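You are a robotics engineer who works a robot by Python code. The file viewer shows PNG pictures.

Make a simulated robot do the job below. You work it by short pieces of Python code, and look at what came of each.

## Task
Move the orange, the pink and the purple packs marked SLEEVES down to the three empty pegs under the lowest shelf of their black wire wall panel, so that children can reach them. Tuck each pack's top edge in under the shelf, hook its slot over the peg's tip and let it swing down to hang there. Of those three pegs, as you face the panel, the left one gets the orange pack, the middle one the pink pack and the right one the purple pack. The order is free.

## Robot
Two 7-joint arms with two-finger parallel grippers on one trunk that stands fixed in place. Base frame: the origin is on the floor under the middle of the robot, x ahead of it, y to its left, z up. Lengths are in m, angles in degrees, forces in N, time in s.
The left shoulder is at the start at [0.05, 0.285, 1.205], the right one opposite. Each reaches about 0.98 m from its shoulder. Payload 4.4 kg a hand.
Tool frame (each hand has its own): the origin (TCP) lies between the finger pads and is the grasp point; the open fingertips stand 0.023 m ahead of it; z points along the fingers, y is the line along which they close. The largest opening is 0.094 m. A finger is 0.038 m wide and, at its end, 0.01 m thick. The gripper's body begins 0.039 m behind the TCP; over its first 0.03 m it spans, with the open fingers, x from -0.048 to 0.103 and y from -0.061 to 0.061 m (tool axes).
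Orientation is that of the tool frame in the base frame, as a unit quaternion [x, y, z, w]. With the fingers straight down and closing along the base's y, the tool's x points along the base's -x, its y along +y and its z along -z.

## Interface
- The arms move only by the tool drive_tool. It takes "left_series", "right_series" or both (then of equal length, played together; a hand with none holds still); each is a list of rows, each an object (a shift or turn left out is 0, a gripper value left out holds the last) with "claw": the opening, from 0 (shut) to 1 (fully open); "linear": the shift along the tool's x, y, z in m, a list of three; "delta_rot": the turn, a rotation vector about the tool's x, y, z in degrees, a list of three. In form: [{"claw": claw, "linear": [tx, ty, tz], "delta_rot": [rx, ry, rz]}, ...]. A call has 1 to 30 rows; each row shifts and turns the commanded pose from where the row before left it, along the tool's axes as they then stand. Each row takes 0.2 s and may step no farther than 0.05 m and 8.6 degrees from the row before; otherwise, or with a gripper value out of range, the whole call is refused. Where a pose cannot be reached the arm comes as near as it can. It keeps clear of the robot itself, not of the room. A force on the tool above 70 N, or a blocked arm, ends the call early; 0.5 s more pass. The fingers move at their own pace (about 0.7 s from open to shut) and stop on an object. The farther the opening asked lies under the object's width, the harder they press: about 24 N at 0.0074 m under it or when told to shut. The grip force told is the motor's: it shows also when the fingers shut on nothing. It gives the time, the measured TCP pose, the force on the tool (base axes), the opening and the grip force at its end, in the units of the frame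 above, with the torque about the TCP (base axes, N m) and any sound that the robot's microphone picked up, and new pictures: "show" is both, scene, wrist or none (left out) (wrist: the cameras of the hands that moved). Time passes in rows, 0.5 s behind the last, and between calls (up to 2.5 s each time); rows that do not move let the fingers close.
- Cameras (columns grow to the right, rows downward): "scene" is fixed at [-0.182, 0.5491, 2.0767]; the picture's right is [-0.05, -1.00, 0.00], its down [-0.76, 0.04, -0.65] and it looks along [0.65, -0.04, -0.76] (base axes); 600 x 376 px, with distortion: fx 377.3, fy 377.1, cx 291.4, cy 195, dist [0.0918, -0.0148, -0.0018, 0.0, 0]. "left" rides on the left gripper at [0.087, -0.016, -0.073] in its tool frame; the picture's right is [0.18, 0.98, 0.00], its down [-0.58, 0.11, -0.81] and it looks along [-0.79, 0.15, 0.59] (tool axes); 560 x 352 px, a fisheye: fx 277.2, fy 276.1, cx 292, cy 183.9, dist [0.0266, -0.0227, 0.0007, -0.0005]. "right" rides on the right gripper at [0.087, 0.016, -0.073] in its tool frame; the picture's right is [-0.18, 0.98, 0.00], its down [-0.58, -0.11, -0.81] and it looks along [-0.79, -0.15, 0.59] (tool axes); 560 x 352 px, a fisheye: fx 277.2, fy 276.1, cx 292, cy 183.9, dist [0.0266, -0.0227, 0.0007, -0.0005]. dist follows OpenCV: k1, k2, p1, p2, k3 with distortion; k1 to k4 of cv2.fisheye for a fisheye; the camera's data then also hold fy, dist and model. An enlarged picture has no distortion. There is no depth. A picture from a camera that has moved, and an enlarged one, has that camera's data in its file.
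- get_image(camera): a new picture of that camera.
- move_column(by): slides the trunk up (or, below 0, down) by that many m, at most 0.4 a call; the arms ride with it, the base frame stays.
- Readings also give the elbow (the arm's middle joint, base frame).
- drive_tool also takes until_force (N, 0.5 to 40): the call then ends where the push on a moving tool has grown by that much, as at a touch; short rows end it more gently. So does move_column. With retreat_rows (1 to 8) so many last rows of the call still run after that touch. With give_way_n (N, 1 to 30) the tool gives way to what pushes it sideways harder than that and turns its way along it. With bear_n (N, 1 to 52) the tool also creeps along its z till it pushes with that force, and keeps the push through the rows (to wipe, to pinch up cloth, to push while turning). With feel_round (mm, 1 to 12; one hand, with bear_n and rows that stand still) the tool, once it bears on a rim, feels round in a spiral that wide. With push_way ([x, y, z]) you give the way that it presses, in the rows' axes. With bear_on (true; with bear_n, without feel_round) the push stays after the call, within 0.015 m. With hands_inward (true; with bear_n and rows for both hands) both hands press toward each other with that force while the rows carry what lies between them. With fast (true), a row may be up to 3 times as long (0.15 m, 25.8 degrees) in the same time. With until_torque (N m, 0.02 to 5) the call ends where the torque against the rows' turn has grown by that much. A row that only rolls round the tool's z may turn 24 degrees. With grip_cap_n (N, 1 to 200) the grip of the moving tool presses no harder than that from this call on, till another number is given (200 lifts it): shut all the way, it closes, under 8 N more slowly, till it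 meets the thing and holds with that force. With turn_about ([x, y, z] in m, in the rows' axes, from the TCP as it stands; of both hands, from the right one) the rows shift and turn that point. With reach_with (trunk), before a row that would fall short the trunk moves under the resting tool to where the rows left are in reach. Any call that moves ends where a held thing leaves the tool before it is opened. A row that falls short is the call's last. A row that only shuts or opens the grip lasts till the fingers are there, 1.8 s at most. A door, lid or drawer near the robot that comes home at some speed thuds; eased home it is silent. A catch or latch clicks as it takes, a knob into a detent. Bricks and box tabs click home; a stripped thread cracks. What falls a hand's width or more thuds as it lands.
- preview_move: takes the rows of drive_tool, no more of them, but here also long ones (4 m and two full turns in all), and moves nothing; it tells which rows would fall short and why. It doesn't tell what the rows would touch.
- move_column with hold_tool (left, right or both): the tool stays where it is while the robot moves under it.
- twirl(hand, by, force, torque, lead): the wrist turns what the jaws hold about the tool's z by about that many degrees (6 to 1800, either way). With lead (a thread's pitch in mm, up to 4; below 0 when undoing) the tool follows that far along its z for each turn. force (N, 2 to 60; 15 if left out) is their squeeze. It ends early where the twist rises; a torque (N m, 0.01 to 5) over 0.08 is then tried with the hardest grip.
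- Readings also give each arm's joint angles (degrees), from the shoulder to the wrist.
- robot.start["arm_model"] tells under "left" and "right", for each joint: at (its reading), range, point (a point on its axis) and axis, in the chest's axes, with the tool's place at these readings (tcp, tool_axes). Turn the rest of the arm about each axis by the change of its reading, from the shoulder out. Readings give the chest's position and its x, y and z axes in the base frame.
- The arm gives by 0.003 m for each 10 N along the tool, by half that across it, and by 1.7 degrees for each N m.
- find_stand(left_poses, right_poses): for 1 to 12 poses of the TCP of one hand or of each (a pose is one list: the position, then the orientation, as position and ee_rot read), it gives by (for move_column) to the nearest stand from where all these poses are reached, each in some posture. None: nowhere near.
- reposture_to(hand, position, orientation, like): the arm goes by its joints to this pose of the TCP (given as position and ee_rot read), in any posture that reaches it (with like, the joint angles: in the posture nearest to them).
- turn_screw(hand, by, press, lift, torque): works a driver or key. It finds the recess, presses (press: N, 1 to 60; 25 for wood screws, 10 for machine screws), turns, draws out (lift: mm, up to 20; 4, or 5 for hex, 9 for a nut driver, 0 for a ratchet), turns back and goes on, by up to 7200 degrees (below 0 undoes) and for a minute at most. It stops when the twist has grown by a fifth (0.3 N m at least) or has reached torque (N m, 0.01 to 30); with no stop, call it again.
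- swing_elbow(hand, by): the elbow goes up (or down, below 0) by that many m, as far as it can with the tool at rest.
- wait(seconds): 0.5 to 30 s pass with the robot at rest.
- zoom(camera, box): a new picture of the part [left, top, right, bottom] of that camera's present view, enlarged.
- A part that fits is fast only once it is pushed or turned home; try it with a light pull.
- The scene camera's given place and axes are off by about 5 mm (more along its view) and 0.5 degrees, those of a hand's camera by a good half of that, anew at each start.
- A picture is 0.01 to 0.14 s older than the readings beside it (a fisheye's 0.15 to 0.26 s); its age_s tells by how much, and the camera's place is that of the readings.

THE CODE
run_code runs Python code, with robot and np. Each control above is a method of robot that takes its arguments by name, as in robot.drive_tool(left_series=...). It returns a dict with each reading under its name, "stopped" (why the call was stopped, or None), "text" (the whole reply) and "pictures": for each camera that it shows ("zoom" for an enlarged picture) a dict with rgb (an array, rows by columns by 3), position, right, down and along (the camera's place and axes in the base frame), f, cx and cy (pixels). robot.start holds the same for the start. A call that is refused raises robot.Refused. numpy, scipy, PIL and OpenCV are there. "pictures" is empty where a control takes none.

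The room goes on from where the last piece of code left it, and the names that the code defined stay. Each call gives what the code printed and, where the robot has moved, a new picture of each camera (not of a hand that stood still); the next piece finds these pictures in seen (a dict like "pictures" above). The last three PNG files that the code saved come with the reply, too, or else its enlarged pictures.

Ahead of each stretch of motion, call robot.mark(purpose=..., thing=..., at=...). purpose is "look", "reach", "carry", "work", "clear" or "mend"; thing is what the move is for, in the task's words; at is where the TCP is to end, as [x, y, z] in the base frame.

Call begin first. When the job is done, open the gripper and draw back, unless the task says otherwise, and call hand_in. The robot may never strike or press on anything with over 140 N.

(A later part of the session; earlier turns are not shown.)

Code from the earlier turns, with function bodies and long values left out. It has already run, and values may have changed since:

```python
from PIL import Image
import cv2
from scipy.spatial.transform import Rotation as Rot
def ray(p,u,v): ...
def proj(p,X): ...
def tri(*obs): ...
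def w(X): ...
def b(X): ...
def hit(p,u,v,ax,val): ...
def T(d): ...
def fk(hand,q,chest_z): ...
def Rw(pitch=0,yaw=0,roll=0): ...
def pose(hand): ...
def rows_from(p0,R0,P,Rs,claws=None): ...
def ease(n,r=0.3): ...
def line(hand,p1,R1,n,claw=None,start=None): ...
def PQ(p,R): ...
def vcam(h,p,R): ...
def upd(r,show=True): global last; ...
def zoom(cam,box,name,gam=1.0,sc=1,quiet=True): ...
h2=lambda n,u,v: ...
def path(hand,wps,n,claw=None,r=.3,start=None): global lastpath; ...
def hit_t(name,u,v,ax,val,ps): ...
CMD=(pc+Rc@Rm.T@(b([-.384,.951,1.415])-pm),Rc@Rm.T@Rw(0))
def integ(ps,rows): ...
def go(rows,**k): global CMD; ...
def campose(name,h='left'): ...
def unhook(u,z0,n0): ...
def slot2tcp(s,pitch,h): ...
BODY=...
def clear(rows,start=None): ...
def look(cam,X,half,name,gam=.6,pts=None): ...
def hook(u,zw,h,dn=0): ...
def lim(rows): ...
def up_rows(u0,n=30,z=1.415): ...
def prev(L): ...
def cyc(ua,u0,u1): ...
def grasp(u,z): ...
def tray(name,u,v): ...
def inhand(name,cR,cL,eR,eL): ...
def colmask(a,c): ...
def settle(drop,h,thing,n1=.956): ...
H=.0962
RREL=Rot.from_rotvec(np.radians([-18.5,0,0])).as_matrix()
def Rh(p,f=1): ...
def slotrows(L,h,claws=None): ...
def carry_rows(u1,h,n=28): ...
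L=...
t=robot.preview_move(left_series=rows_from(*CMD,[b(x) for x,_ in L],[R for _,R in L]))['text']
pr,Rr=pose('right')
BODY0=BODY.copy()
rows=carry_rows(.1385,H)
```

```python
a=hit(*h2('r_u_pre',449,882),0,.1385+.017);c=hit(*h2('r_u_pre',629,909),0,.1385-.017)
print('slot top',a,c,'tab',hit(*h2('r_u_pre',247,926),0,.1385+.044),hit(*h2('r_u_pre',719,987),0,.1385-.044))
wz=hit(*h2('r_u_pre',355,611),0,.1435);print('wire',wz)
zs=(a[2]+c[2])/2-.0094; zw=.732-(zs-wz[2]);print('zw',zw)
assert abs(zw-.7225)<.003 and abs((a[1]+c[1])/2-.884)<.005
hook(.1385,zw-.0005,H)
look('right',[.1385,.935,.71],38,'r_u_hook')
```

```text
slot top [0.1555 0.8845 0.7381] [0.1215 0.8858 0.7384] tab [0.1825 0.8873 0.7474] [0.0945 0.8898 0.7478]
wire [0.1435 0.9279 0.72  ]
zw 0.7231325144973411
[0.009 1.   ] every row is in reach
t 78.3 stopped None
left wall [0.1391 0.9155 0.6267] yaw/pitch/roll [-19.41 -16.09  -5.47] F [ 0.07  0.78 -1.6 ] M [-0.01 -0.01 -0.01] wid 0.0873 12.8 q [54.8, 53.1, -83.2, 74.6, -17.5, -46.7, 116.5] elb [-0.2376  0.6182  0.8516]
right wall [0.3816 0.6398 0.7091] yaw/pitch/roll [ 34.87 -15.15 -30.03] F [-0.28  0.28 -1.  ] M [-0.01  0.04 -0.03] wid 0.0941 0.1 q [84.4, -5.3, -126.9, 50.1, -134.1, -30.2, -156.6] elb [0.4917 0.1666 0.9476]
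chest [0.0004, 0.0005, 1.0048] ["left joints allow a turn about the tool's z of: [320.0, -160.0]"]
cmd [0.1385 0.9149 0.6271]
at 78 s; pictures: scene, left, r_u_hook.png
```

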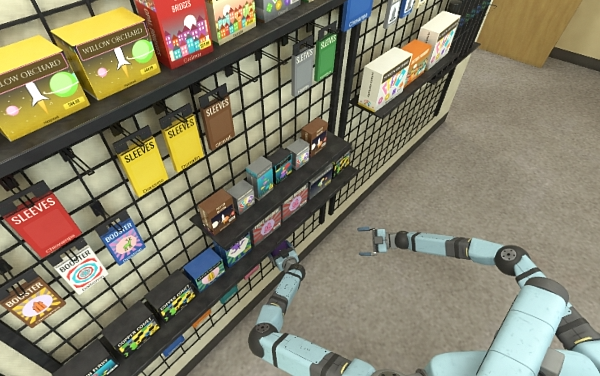

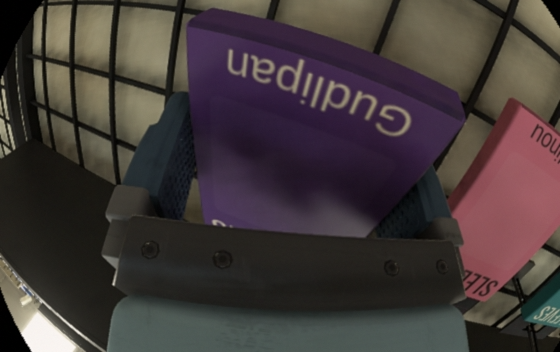

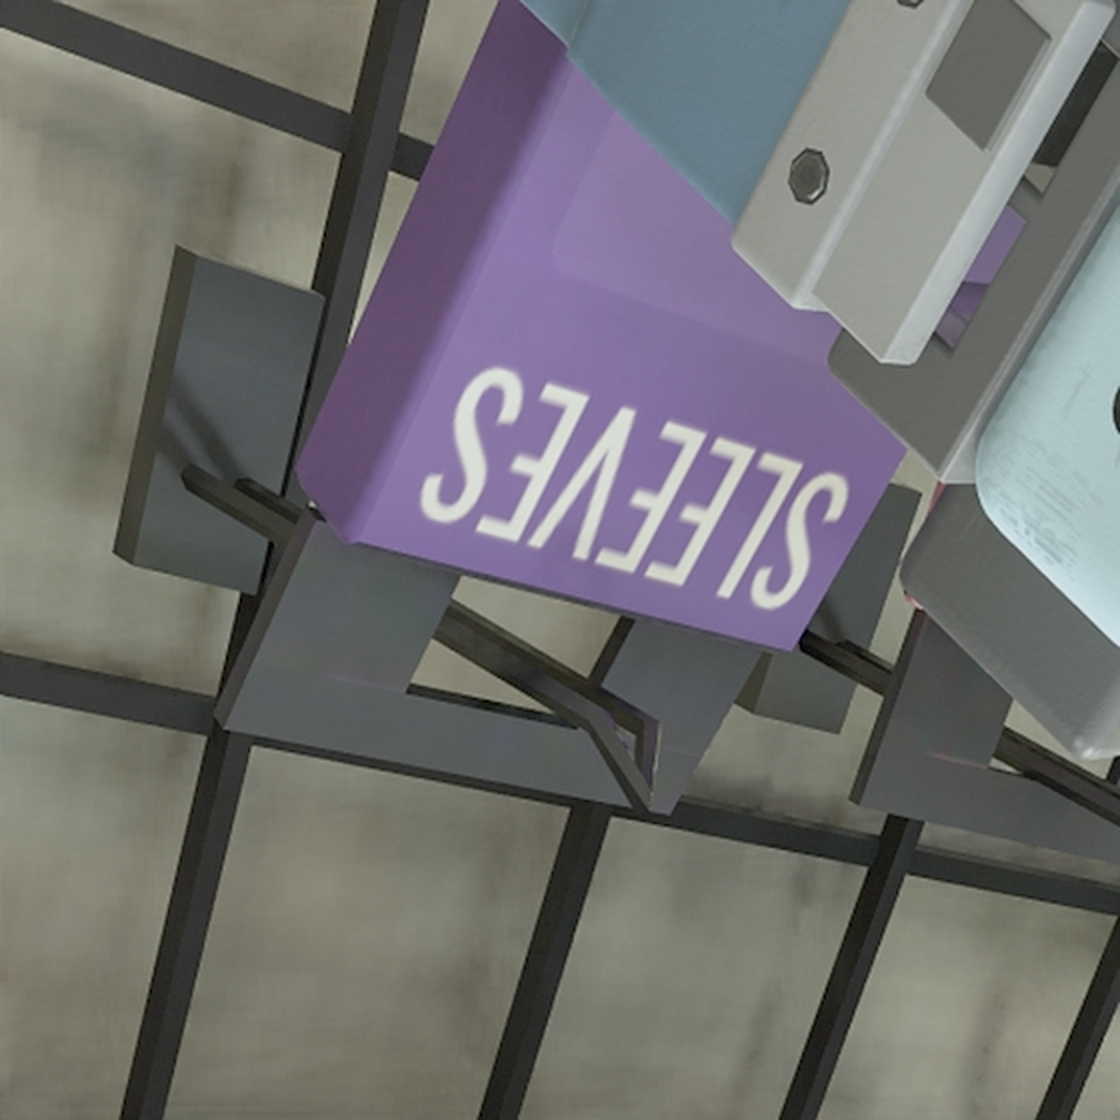

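```python
zt=(hit(*h2('r_u_hook',405,692),0,.1555)[2]+hit(*h2('r_u_hook',578,728),0,.1215)[2])/2
zb=hit(*h2('r_u_hook',597,722),0,.1435)[2]+.0018
gap=zt-zb;print(zt,zb,gap);assert .004<gap<.010
s0=w(CMD[0]+CMD[1]@[-H,0,0])
L=[np.array([s0[0],s0[1]+(.956-s0[1])*k,s0[2]-(gap-.0005)*k**1.6,-17+13*k]) for k in ease(7,.4)]
go(slotrows(L,H))
robot.mark(purpose='clear',thing='the purple SLEEVES pack',at=CMD[0].tolist())
go([{'claw':1.0}])
look('right',[.1,.94,.66],75,'r_u_rel')
```

```text
0.7266218396149651 0.72142742415429 0.005194415460675117
[0.007 2.591] every row is in reach
t 79.9 stopped None
left wall [0.138  0.9501 0.6172] yaw/pitch/roll [-18.71  -3.99  -1.4 ] F [ 0.14  0.14 -1.2 ] M [-0.01 -0.01  0.01] wid 0.0873 13.0 q [52.6, 48.0, -82.0, 62.9, -37.1, -47.7, 127.8] elb [-0.2095  0.6164  0.8313]
right wall [0.3816 0.6398 0.709 ] yaw/pitch/roll [ 34.87 -15.15 -30.03] F [-0.    0.14 -0.1 ] M [ 0.01 -0.01  0.  ] wid 0.0941 0.0 q [84.4, -5.3, -126.9, 50.1, -134.1, -30.2, -156.6] elb [0.4917 0.1666 0.9476]
chest [0.0004, 0.0005, 1.0048] ["left joints allow a turn about the tool's z of: [330.0, -50.0]"]
cmd [0.1385 0.9493 0.6185]
[0. 0.] every row is in reach
t 80.5 stopped None
left wall [0.1382 0.9499 0.6175] yaw/pitch/roll [-18.61  -3.74  -1.04] F [-0.99 -0.14 -0.3 ] M [-0.03 -0.03  0.01] wid 0.094 0.1 q [52.6, 47.9, -82.1, 62.8, -37.4, -47.9, 127.7] elb [-0.2109  0.6165  0.8252]
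right wall [0.3816 0.6396 0.7092] yaw/pitch/roll [ 34.87 -15.15 -30.03] F [ 0.28  0.57 -0.6 ] M [-0.02  0.02 -0.01] wid 0.0941 0.1 q [84.4, -5.3, -126.9, 50.1, -134.1, -30.2, -156.6] elb [0.4917 0.1666 0.9476]
chest [0.0003, 0.0004, 1.0048] ["left joints allow a turn about the tool's z of: [330.0, -50.0]"]
cmd [0.1385 0.9493 0.6185]
at 81 s; pictures: scene, left, r_u_rel.png
```

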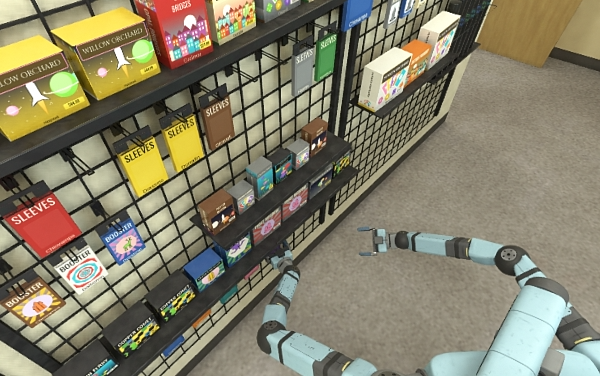

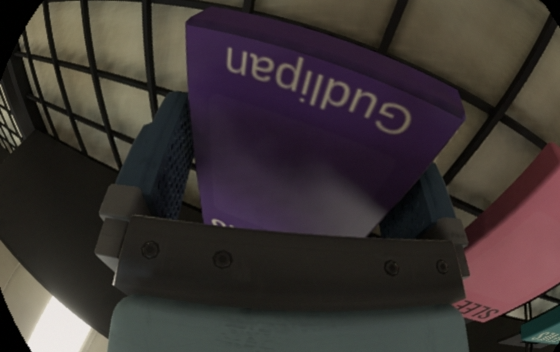

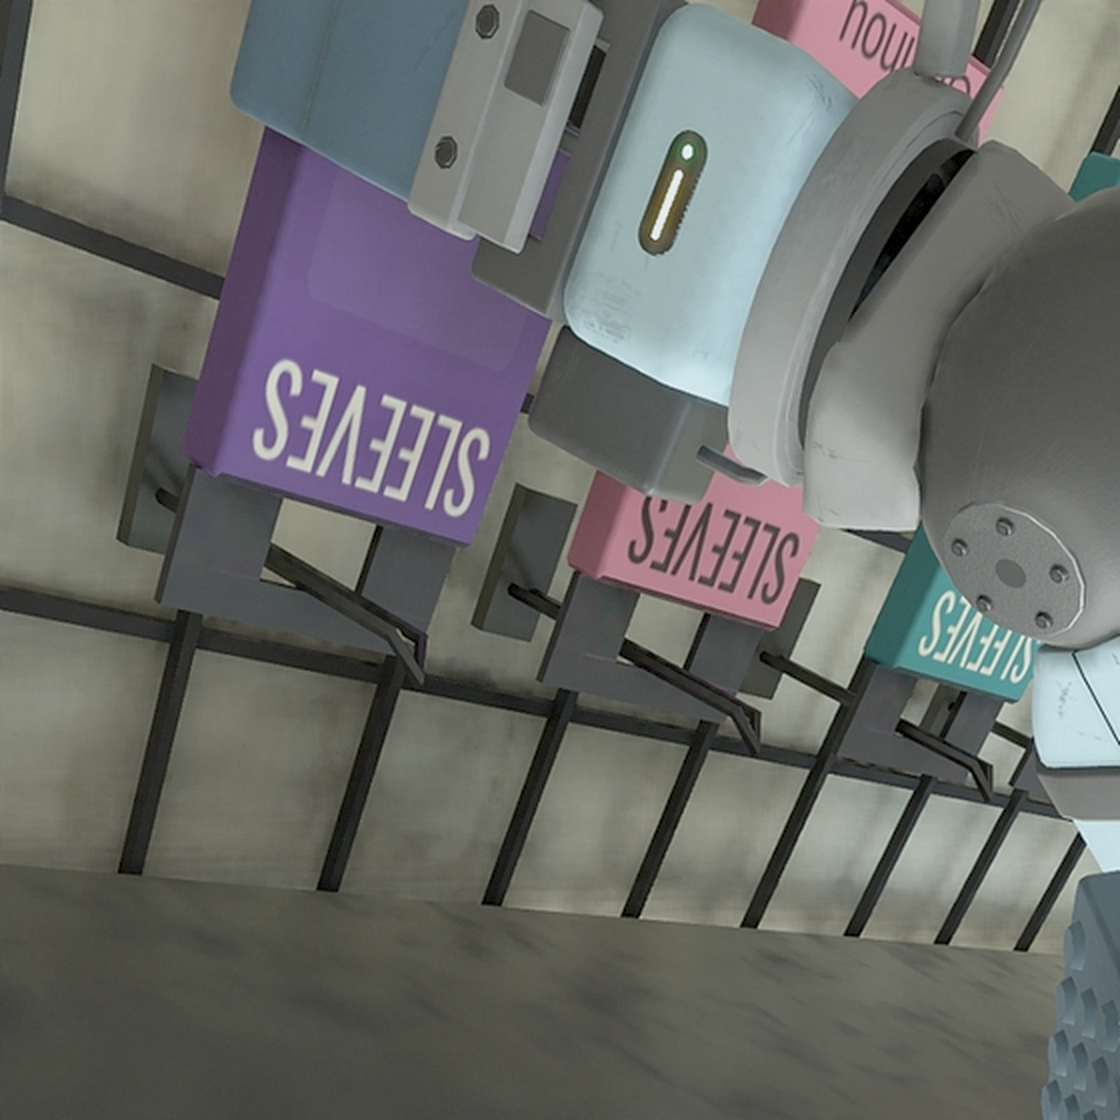

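```python
zoom('left',[140,0,470,240],'l_pu_rel',.8,1)
p1=CMD[0]-.22*CMD[1][:,2]
robot.mark(purpose='clear',thing='the purple SLEEVES pack',at=p1.tolist())
go(line('left',p1,CMD[1],11,1,start=CMD))
zoom('right',[240,0,450,150],'r_fin',.6,2)
zoom('left',[150,0,560,240],'l_fin',.7,2)
```

```text
[0.025 0.   ] every row is in reach
t 83.0 stopped None
left wall [0.0676 0.742  0.6341] yaw/pitch/roll [-18.71  -3.83  -1.1 ] F [-0.42 -0.57 -0.4 ] M [-0.03 -0.01 -0.04] wid 0.094 0.1 q [42.9, 63.4, -85.7, 104.2, -36.7, -75.4, 121.3] elb [-0.3244  0.5937  0.8583]
right wall [0.3814 0.6396 0.7092] yaw/pitch/roll [ 34.87 -15.15 -30.03] F [ 0.14  0.14 -0.4 ] M [ 0.    0.   -0.02] wid 0.0941 0.0 q [84.4, -5.3, -126.9, 50.1, -134.1, -30.2, -156.6] elb [0.4917 0.1666 0.9476]
chest [0.0002, 0.0004, 1.0049] ["left joints allow a turn about the tool's z of: [310.0, -60.0]"]
cmd [0.0687 0.7412 0.633 ]
at 83 s; pictures: scene, left, l_pu_rel.png, r_fin.png, l_fin.png
```

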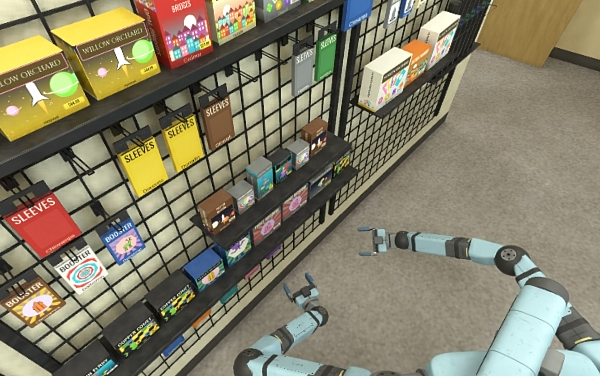

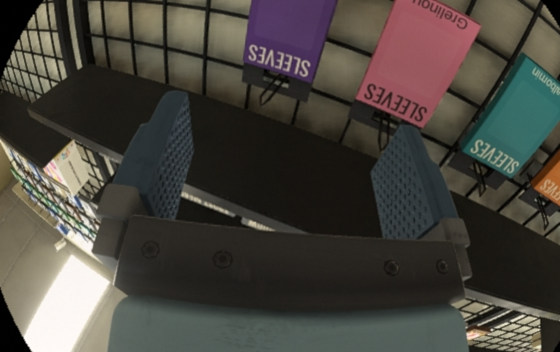

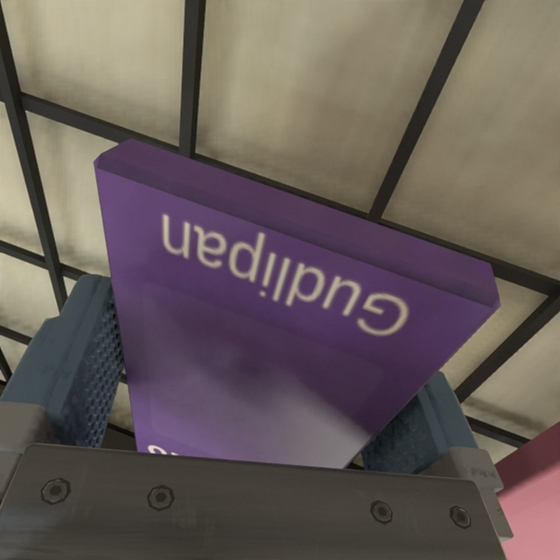

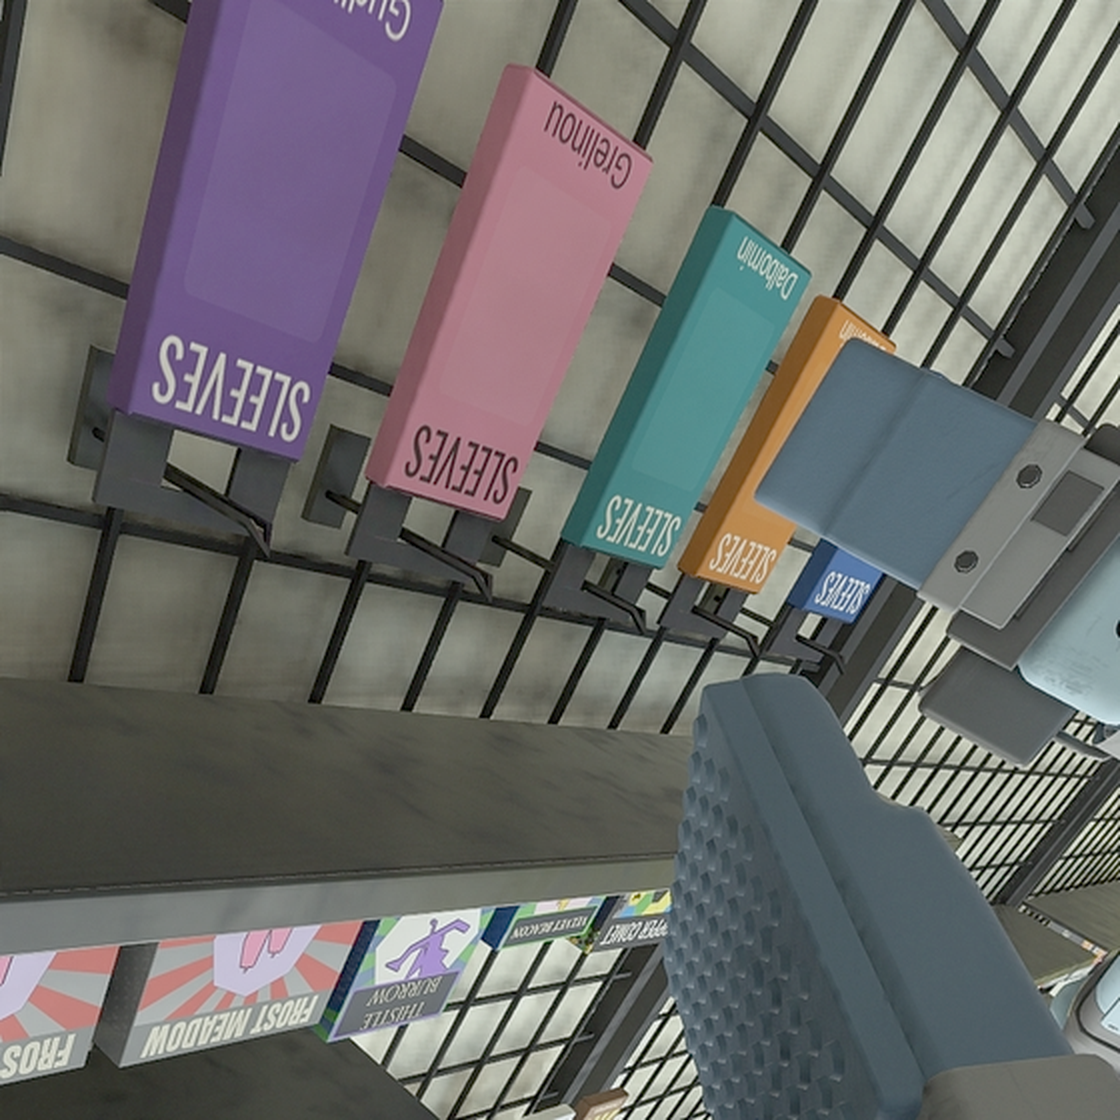

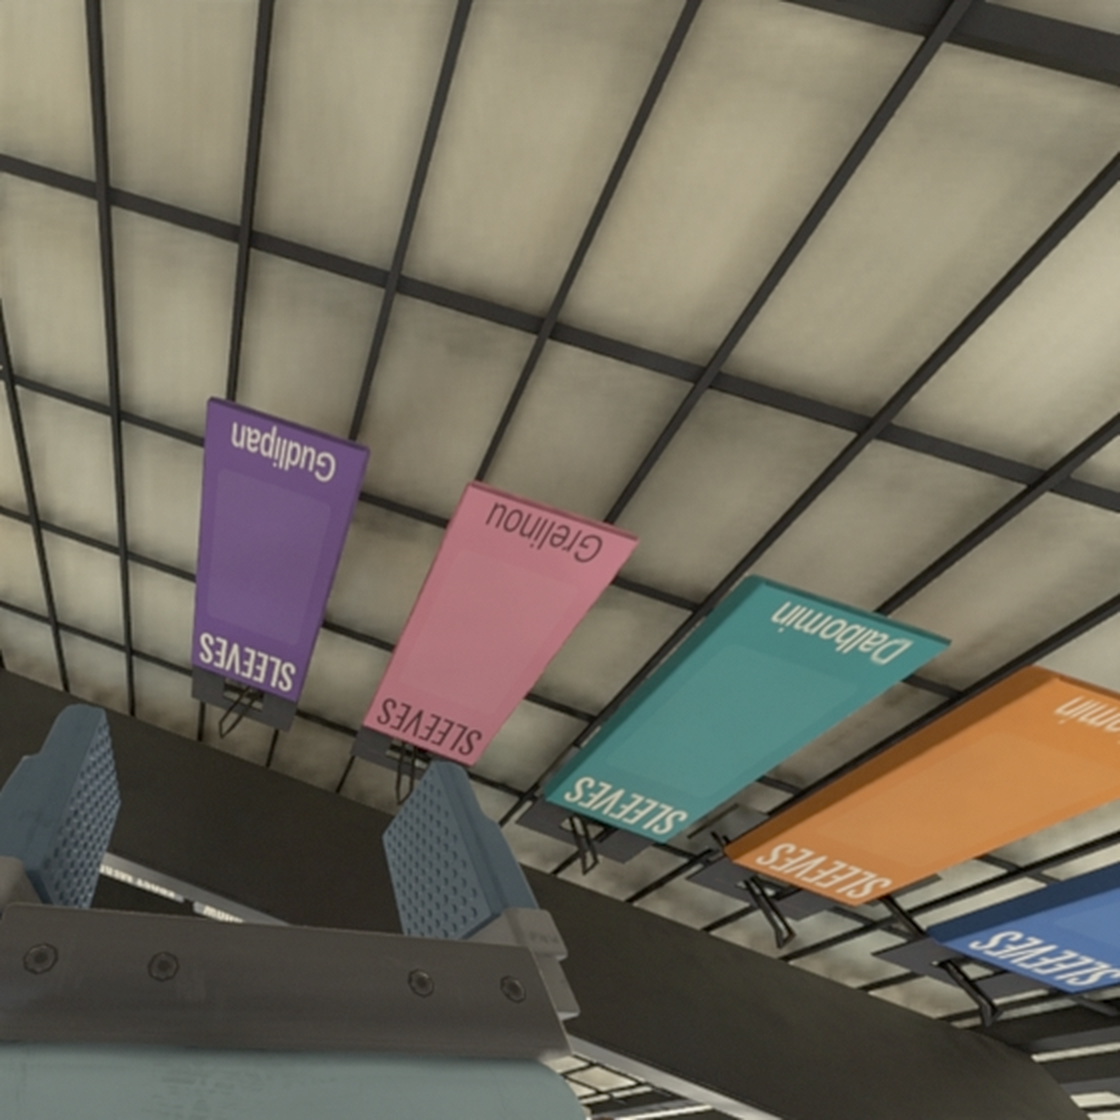

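```python
a=zoom('left',[230,0,350,120],'l_fin_a',.7,1)['rgb'].astype(float)
r=robot.wait(seconds=1.0);print(r['t'])
c=zoom('left',[230,0,350,120],'l_fin_b',.7,2)['rgb'].astype(float)
print('purple mask',colmask(a,'pu').sum(),colmask(c,'pu').sum(),'diff',np.percentile(np.abs(cv2.GaussianBlur(a,(5,5),0)-cv2.GaussianBlur(c,(5,5),0)),[50,99,99.9]))
s1=robot.get_image(camera='scene')['pictures']['scene']['rgb'];s0_=robot.start['pictures']['scene']['rgb']
Image.fromarray(np.vstack([s1,np.clip(np.abs(s1.astype(int)-s0_)*3,0,255).astype(np.uint8)])).resize((900,1128)).save('diff.png')
```

```text
84.0
purple mask 112783 109234 diff [  1.6562 102.2774 139.7   ]
at 84 s; pictures: scene, l_fin_a.png, l_fin_b.png, diff.png
```

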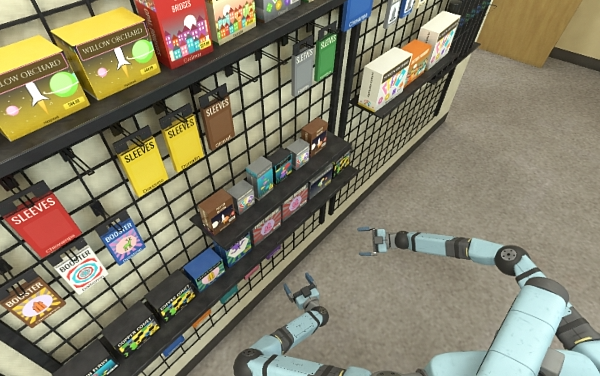

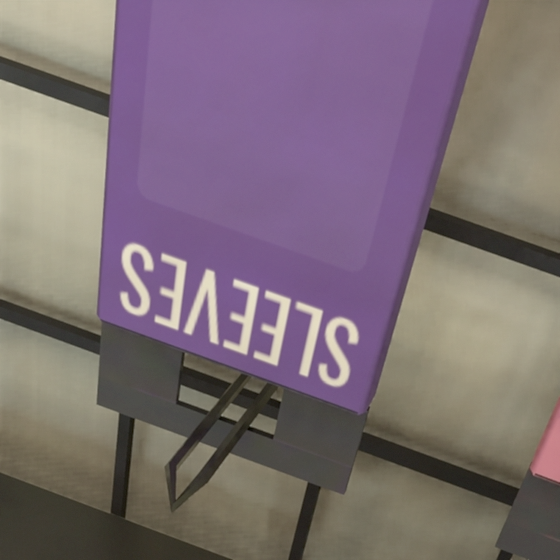

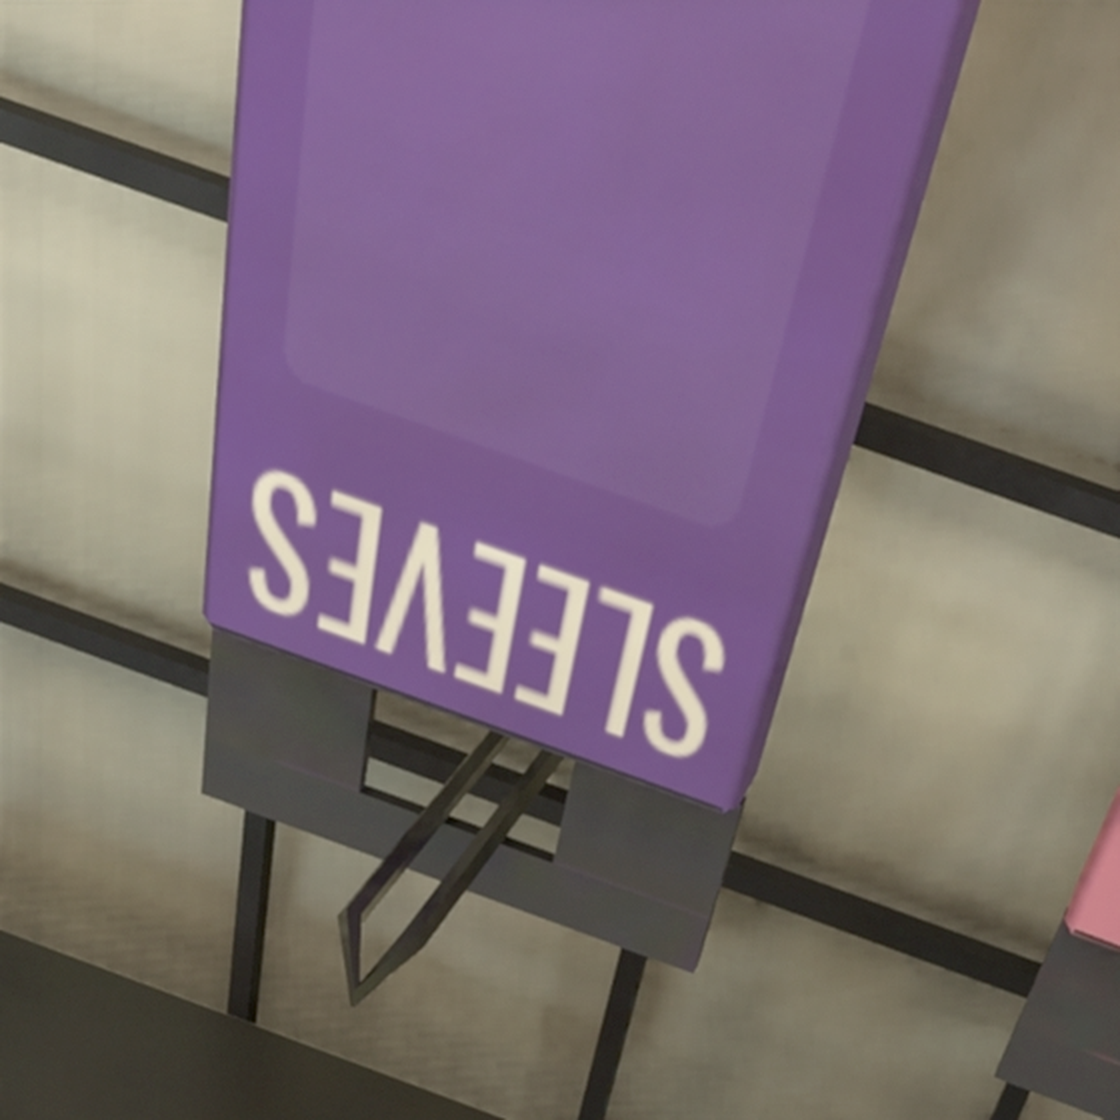

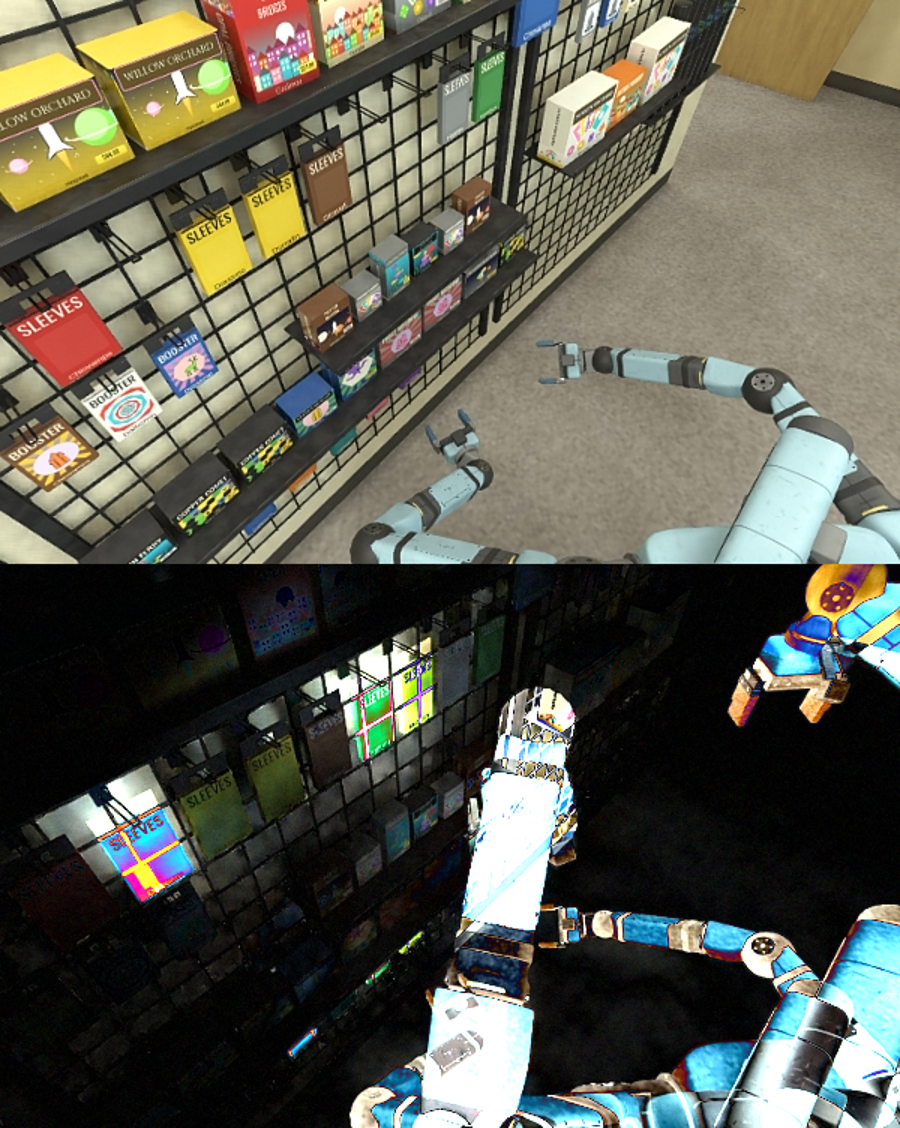

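```python
for i in range(3):
    m=colmask(zoom('right',[250,0,330,50],'r_still',.7,1)['rgb'],'pu')
    m=cv2.morphologyEx(m.astype(np.uint8),cv2.MORPH_OPEN,np.ones((7,7)))>0
    print(m.sum(),np.argwhere(m).mean(0))
    if i<2: robot.wait(seconds=.5)
```

```text
95558 [150.2797 277.3257]
95613 [150.3521 277.2534]
95680 [150.4273 277.1717]
at 85 s; pictures: scene, r_still.png
```

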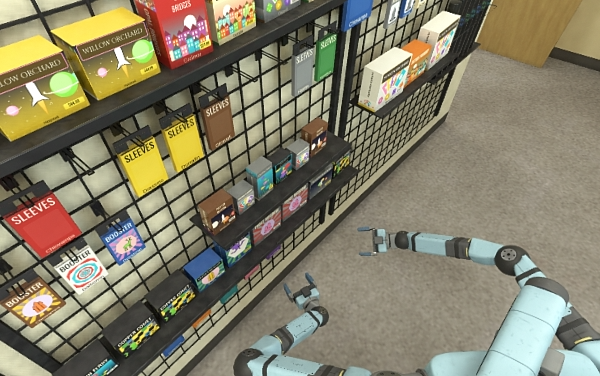

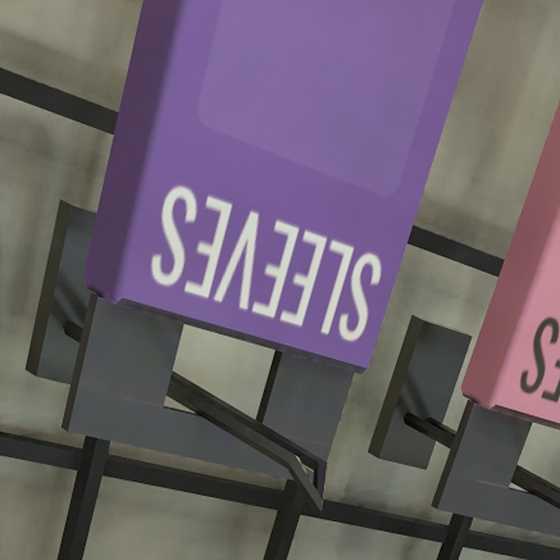

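Request:
hand_in()

```text
Handed in.
```

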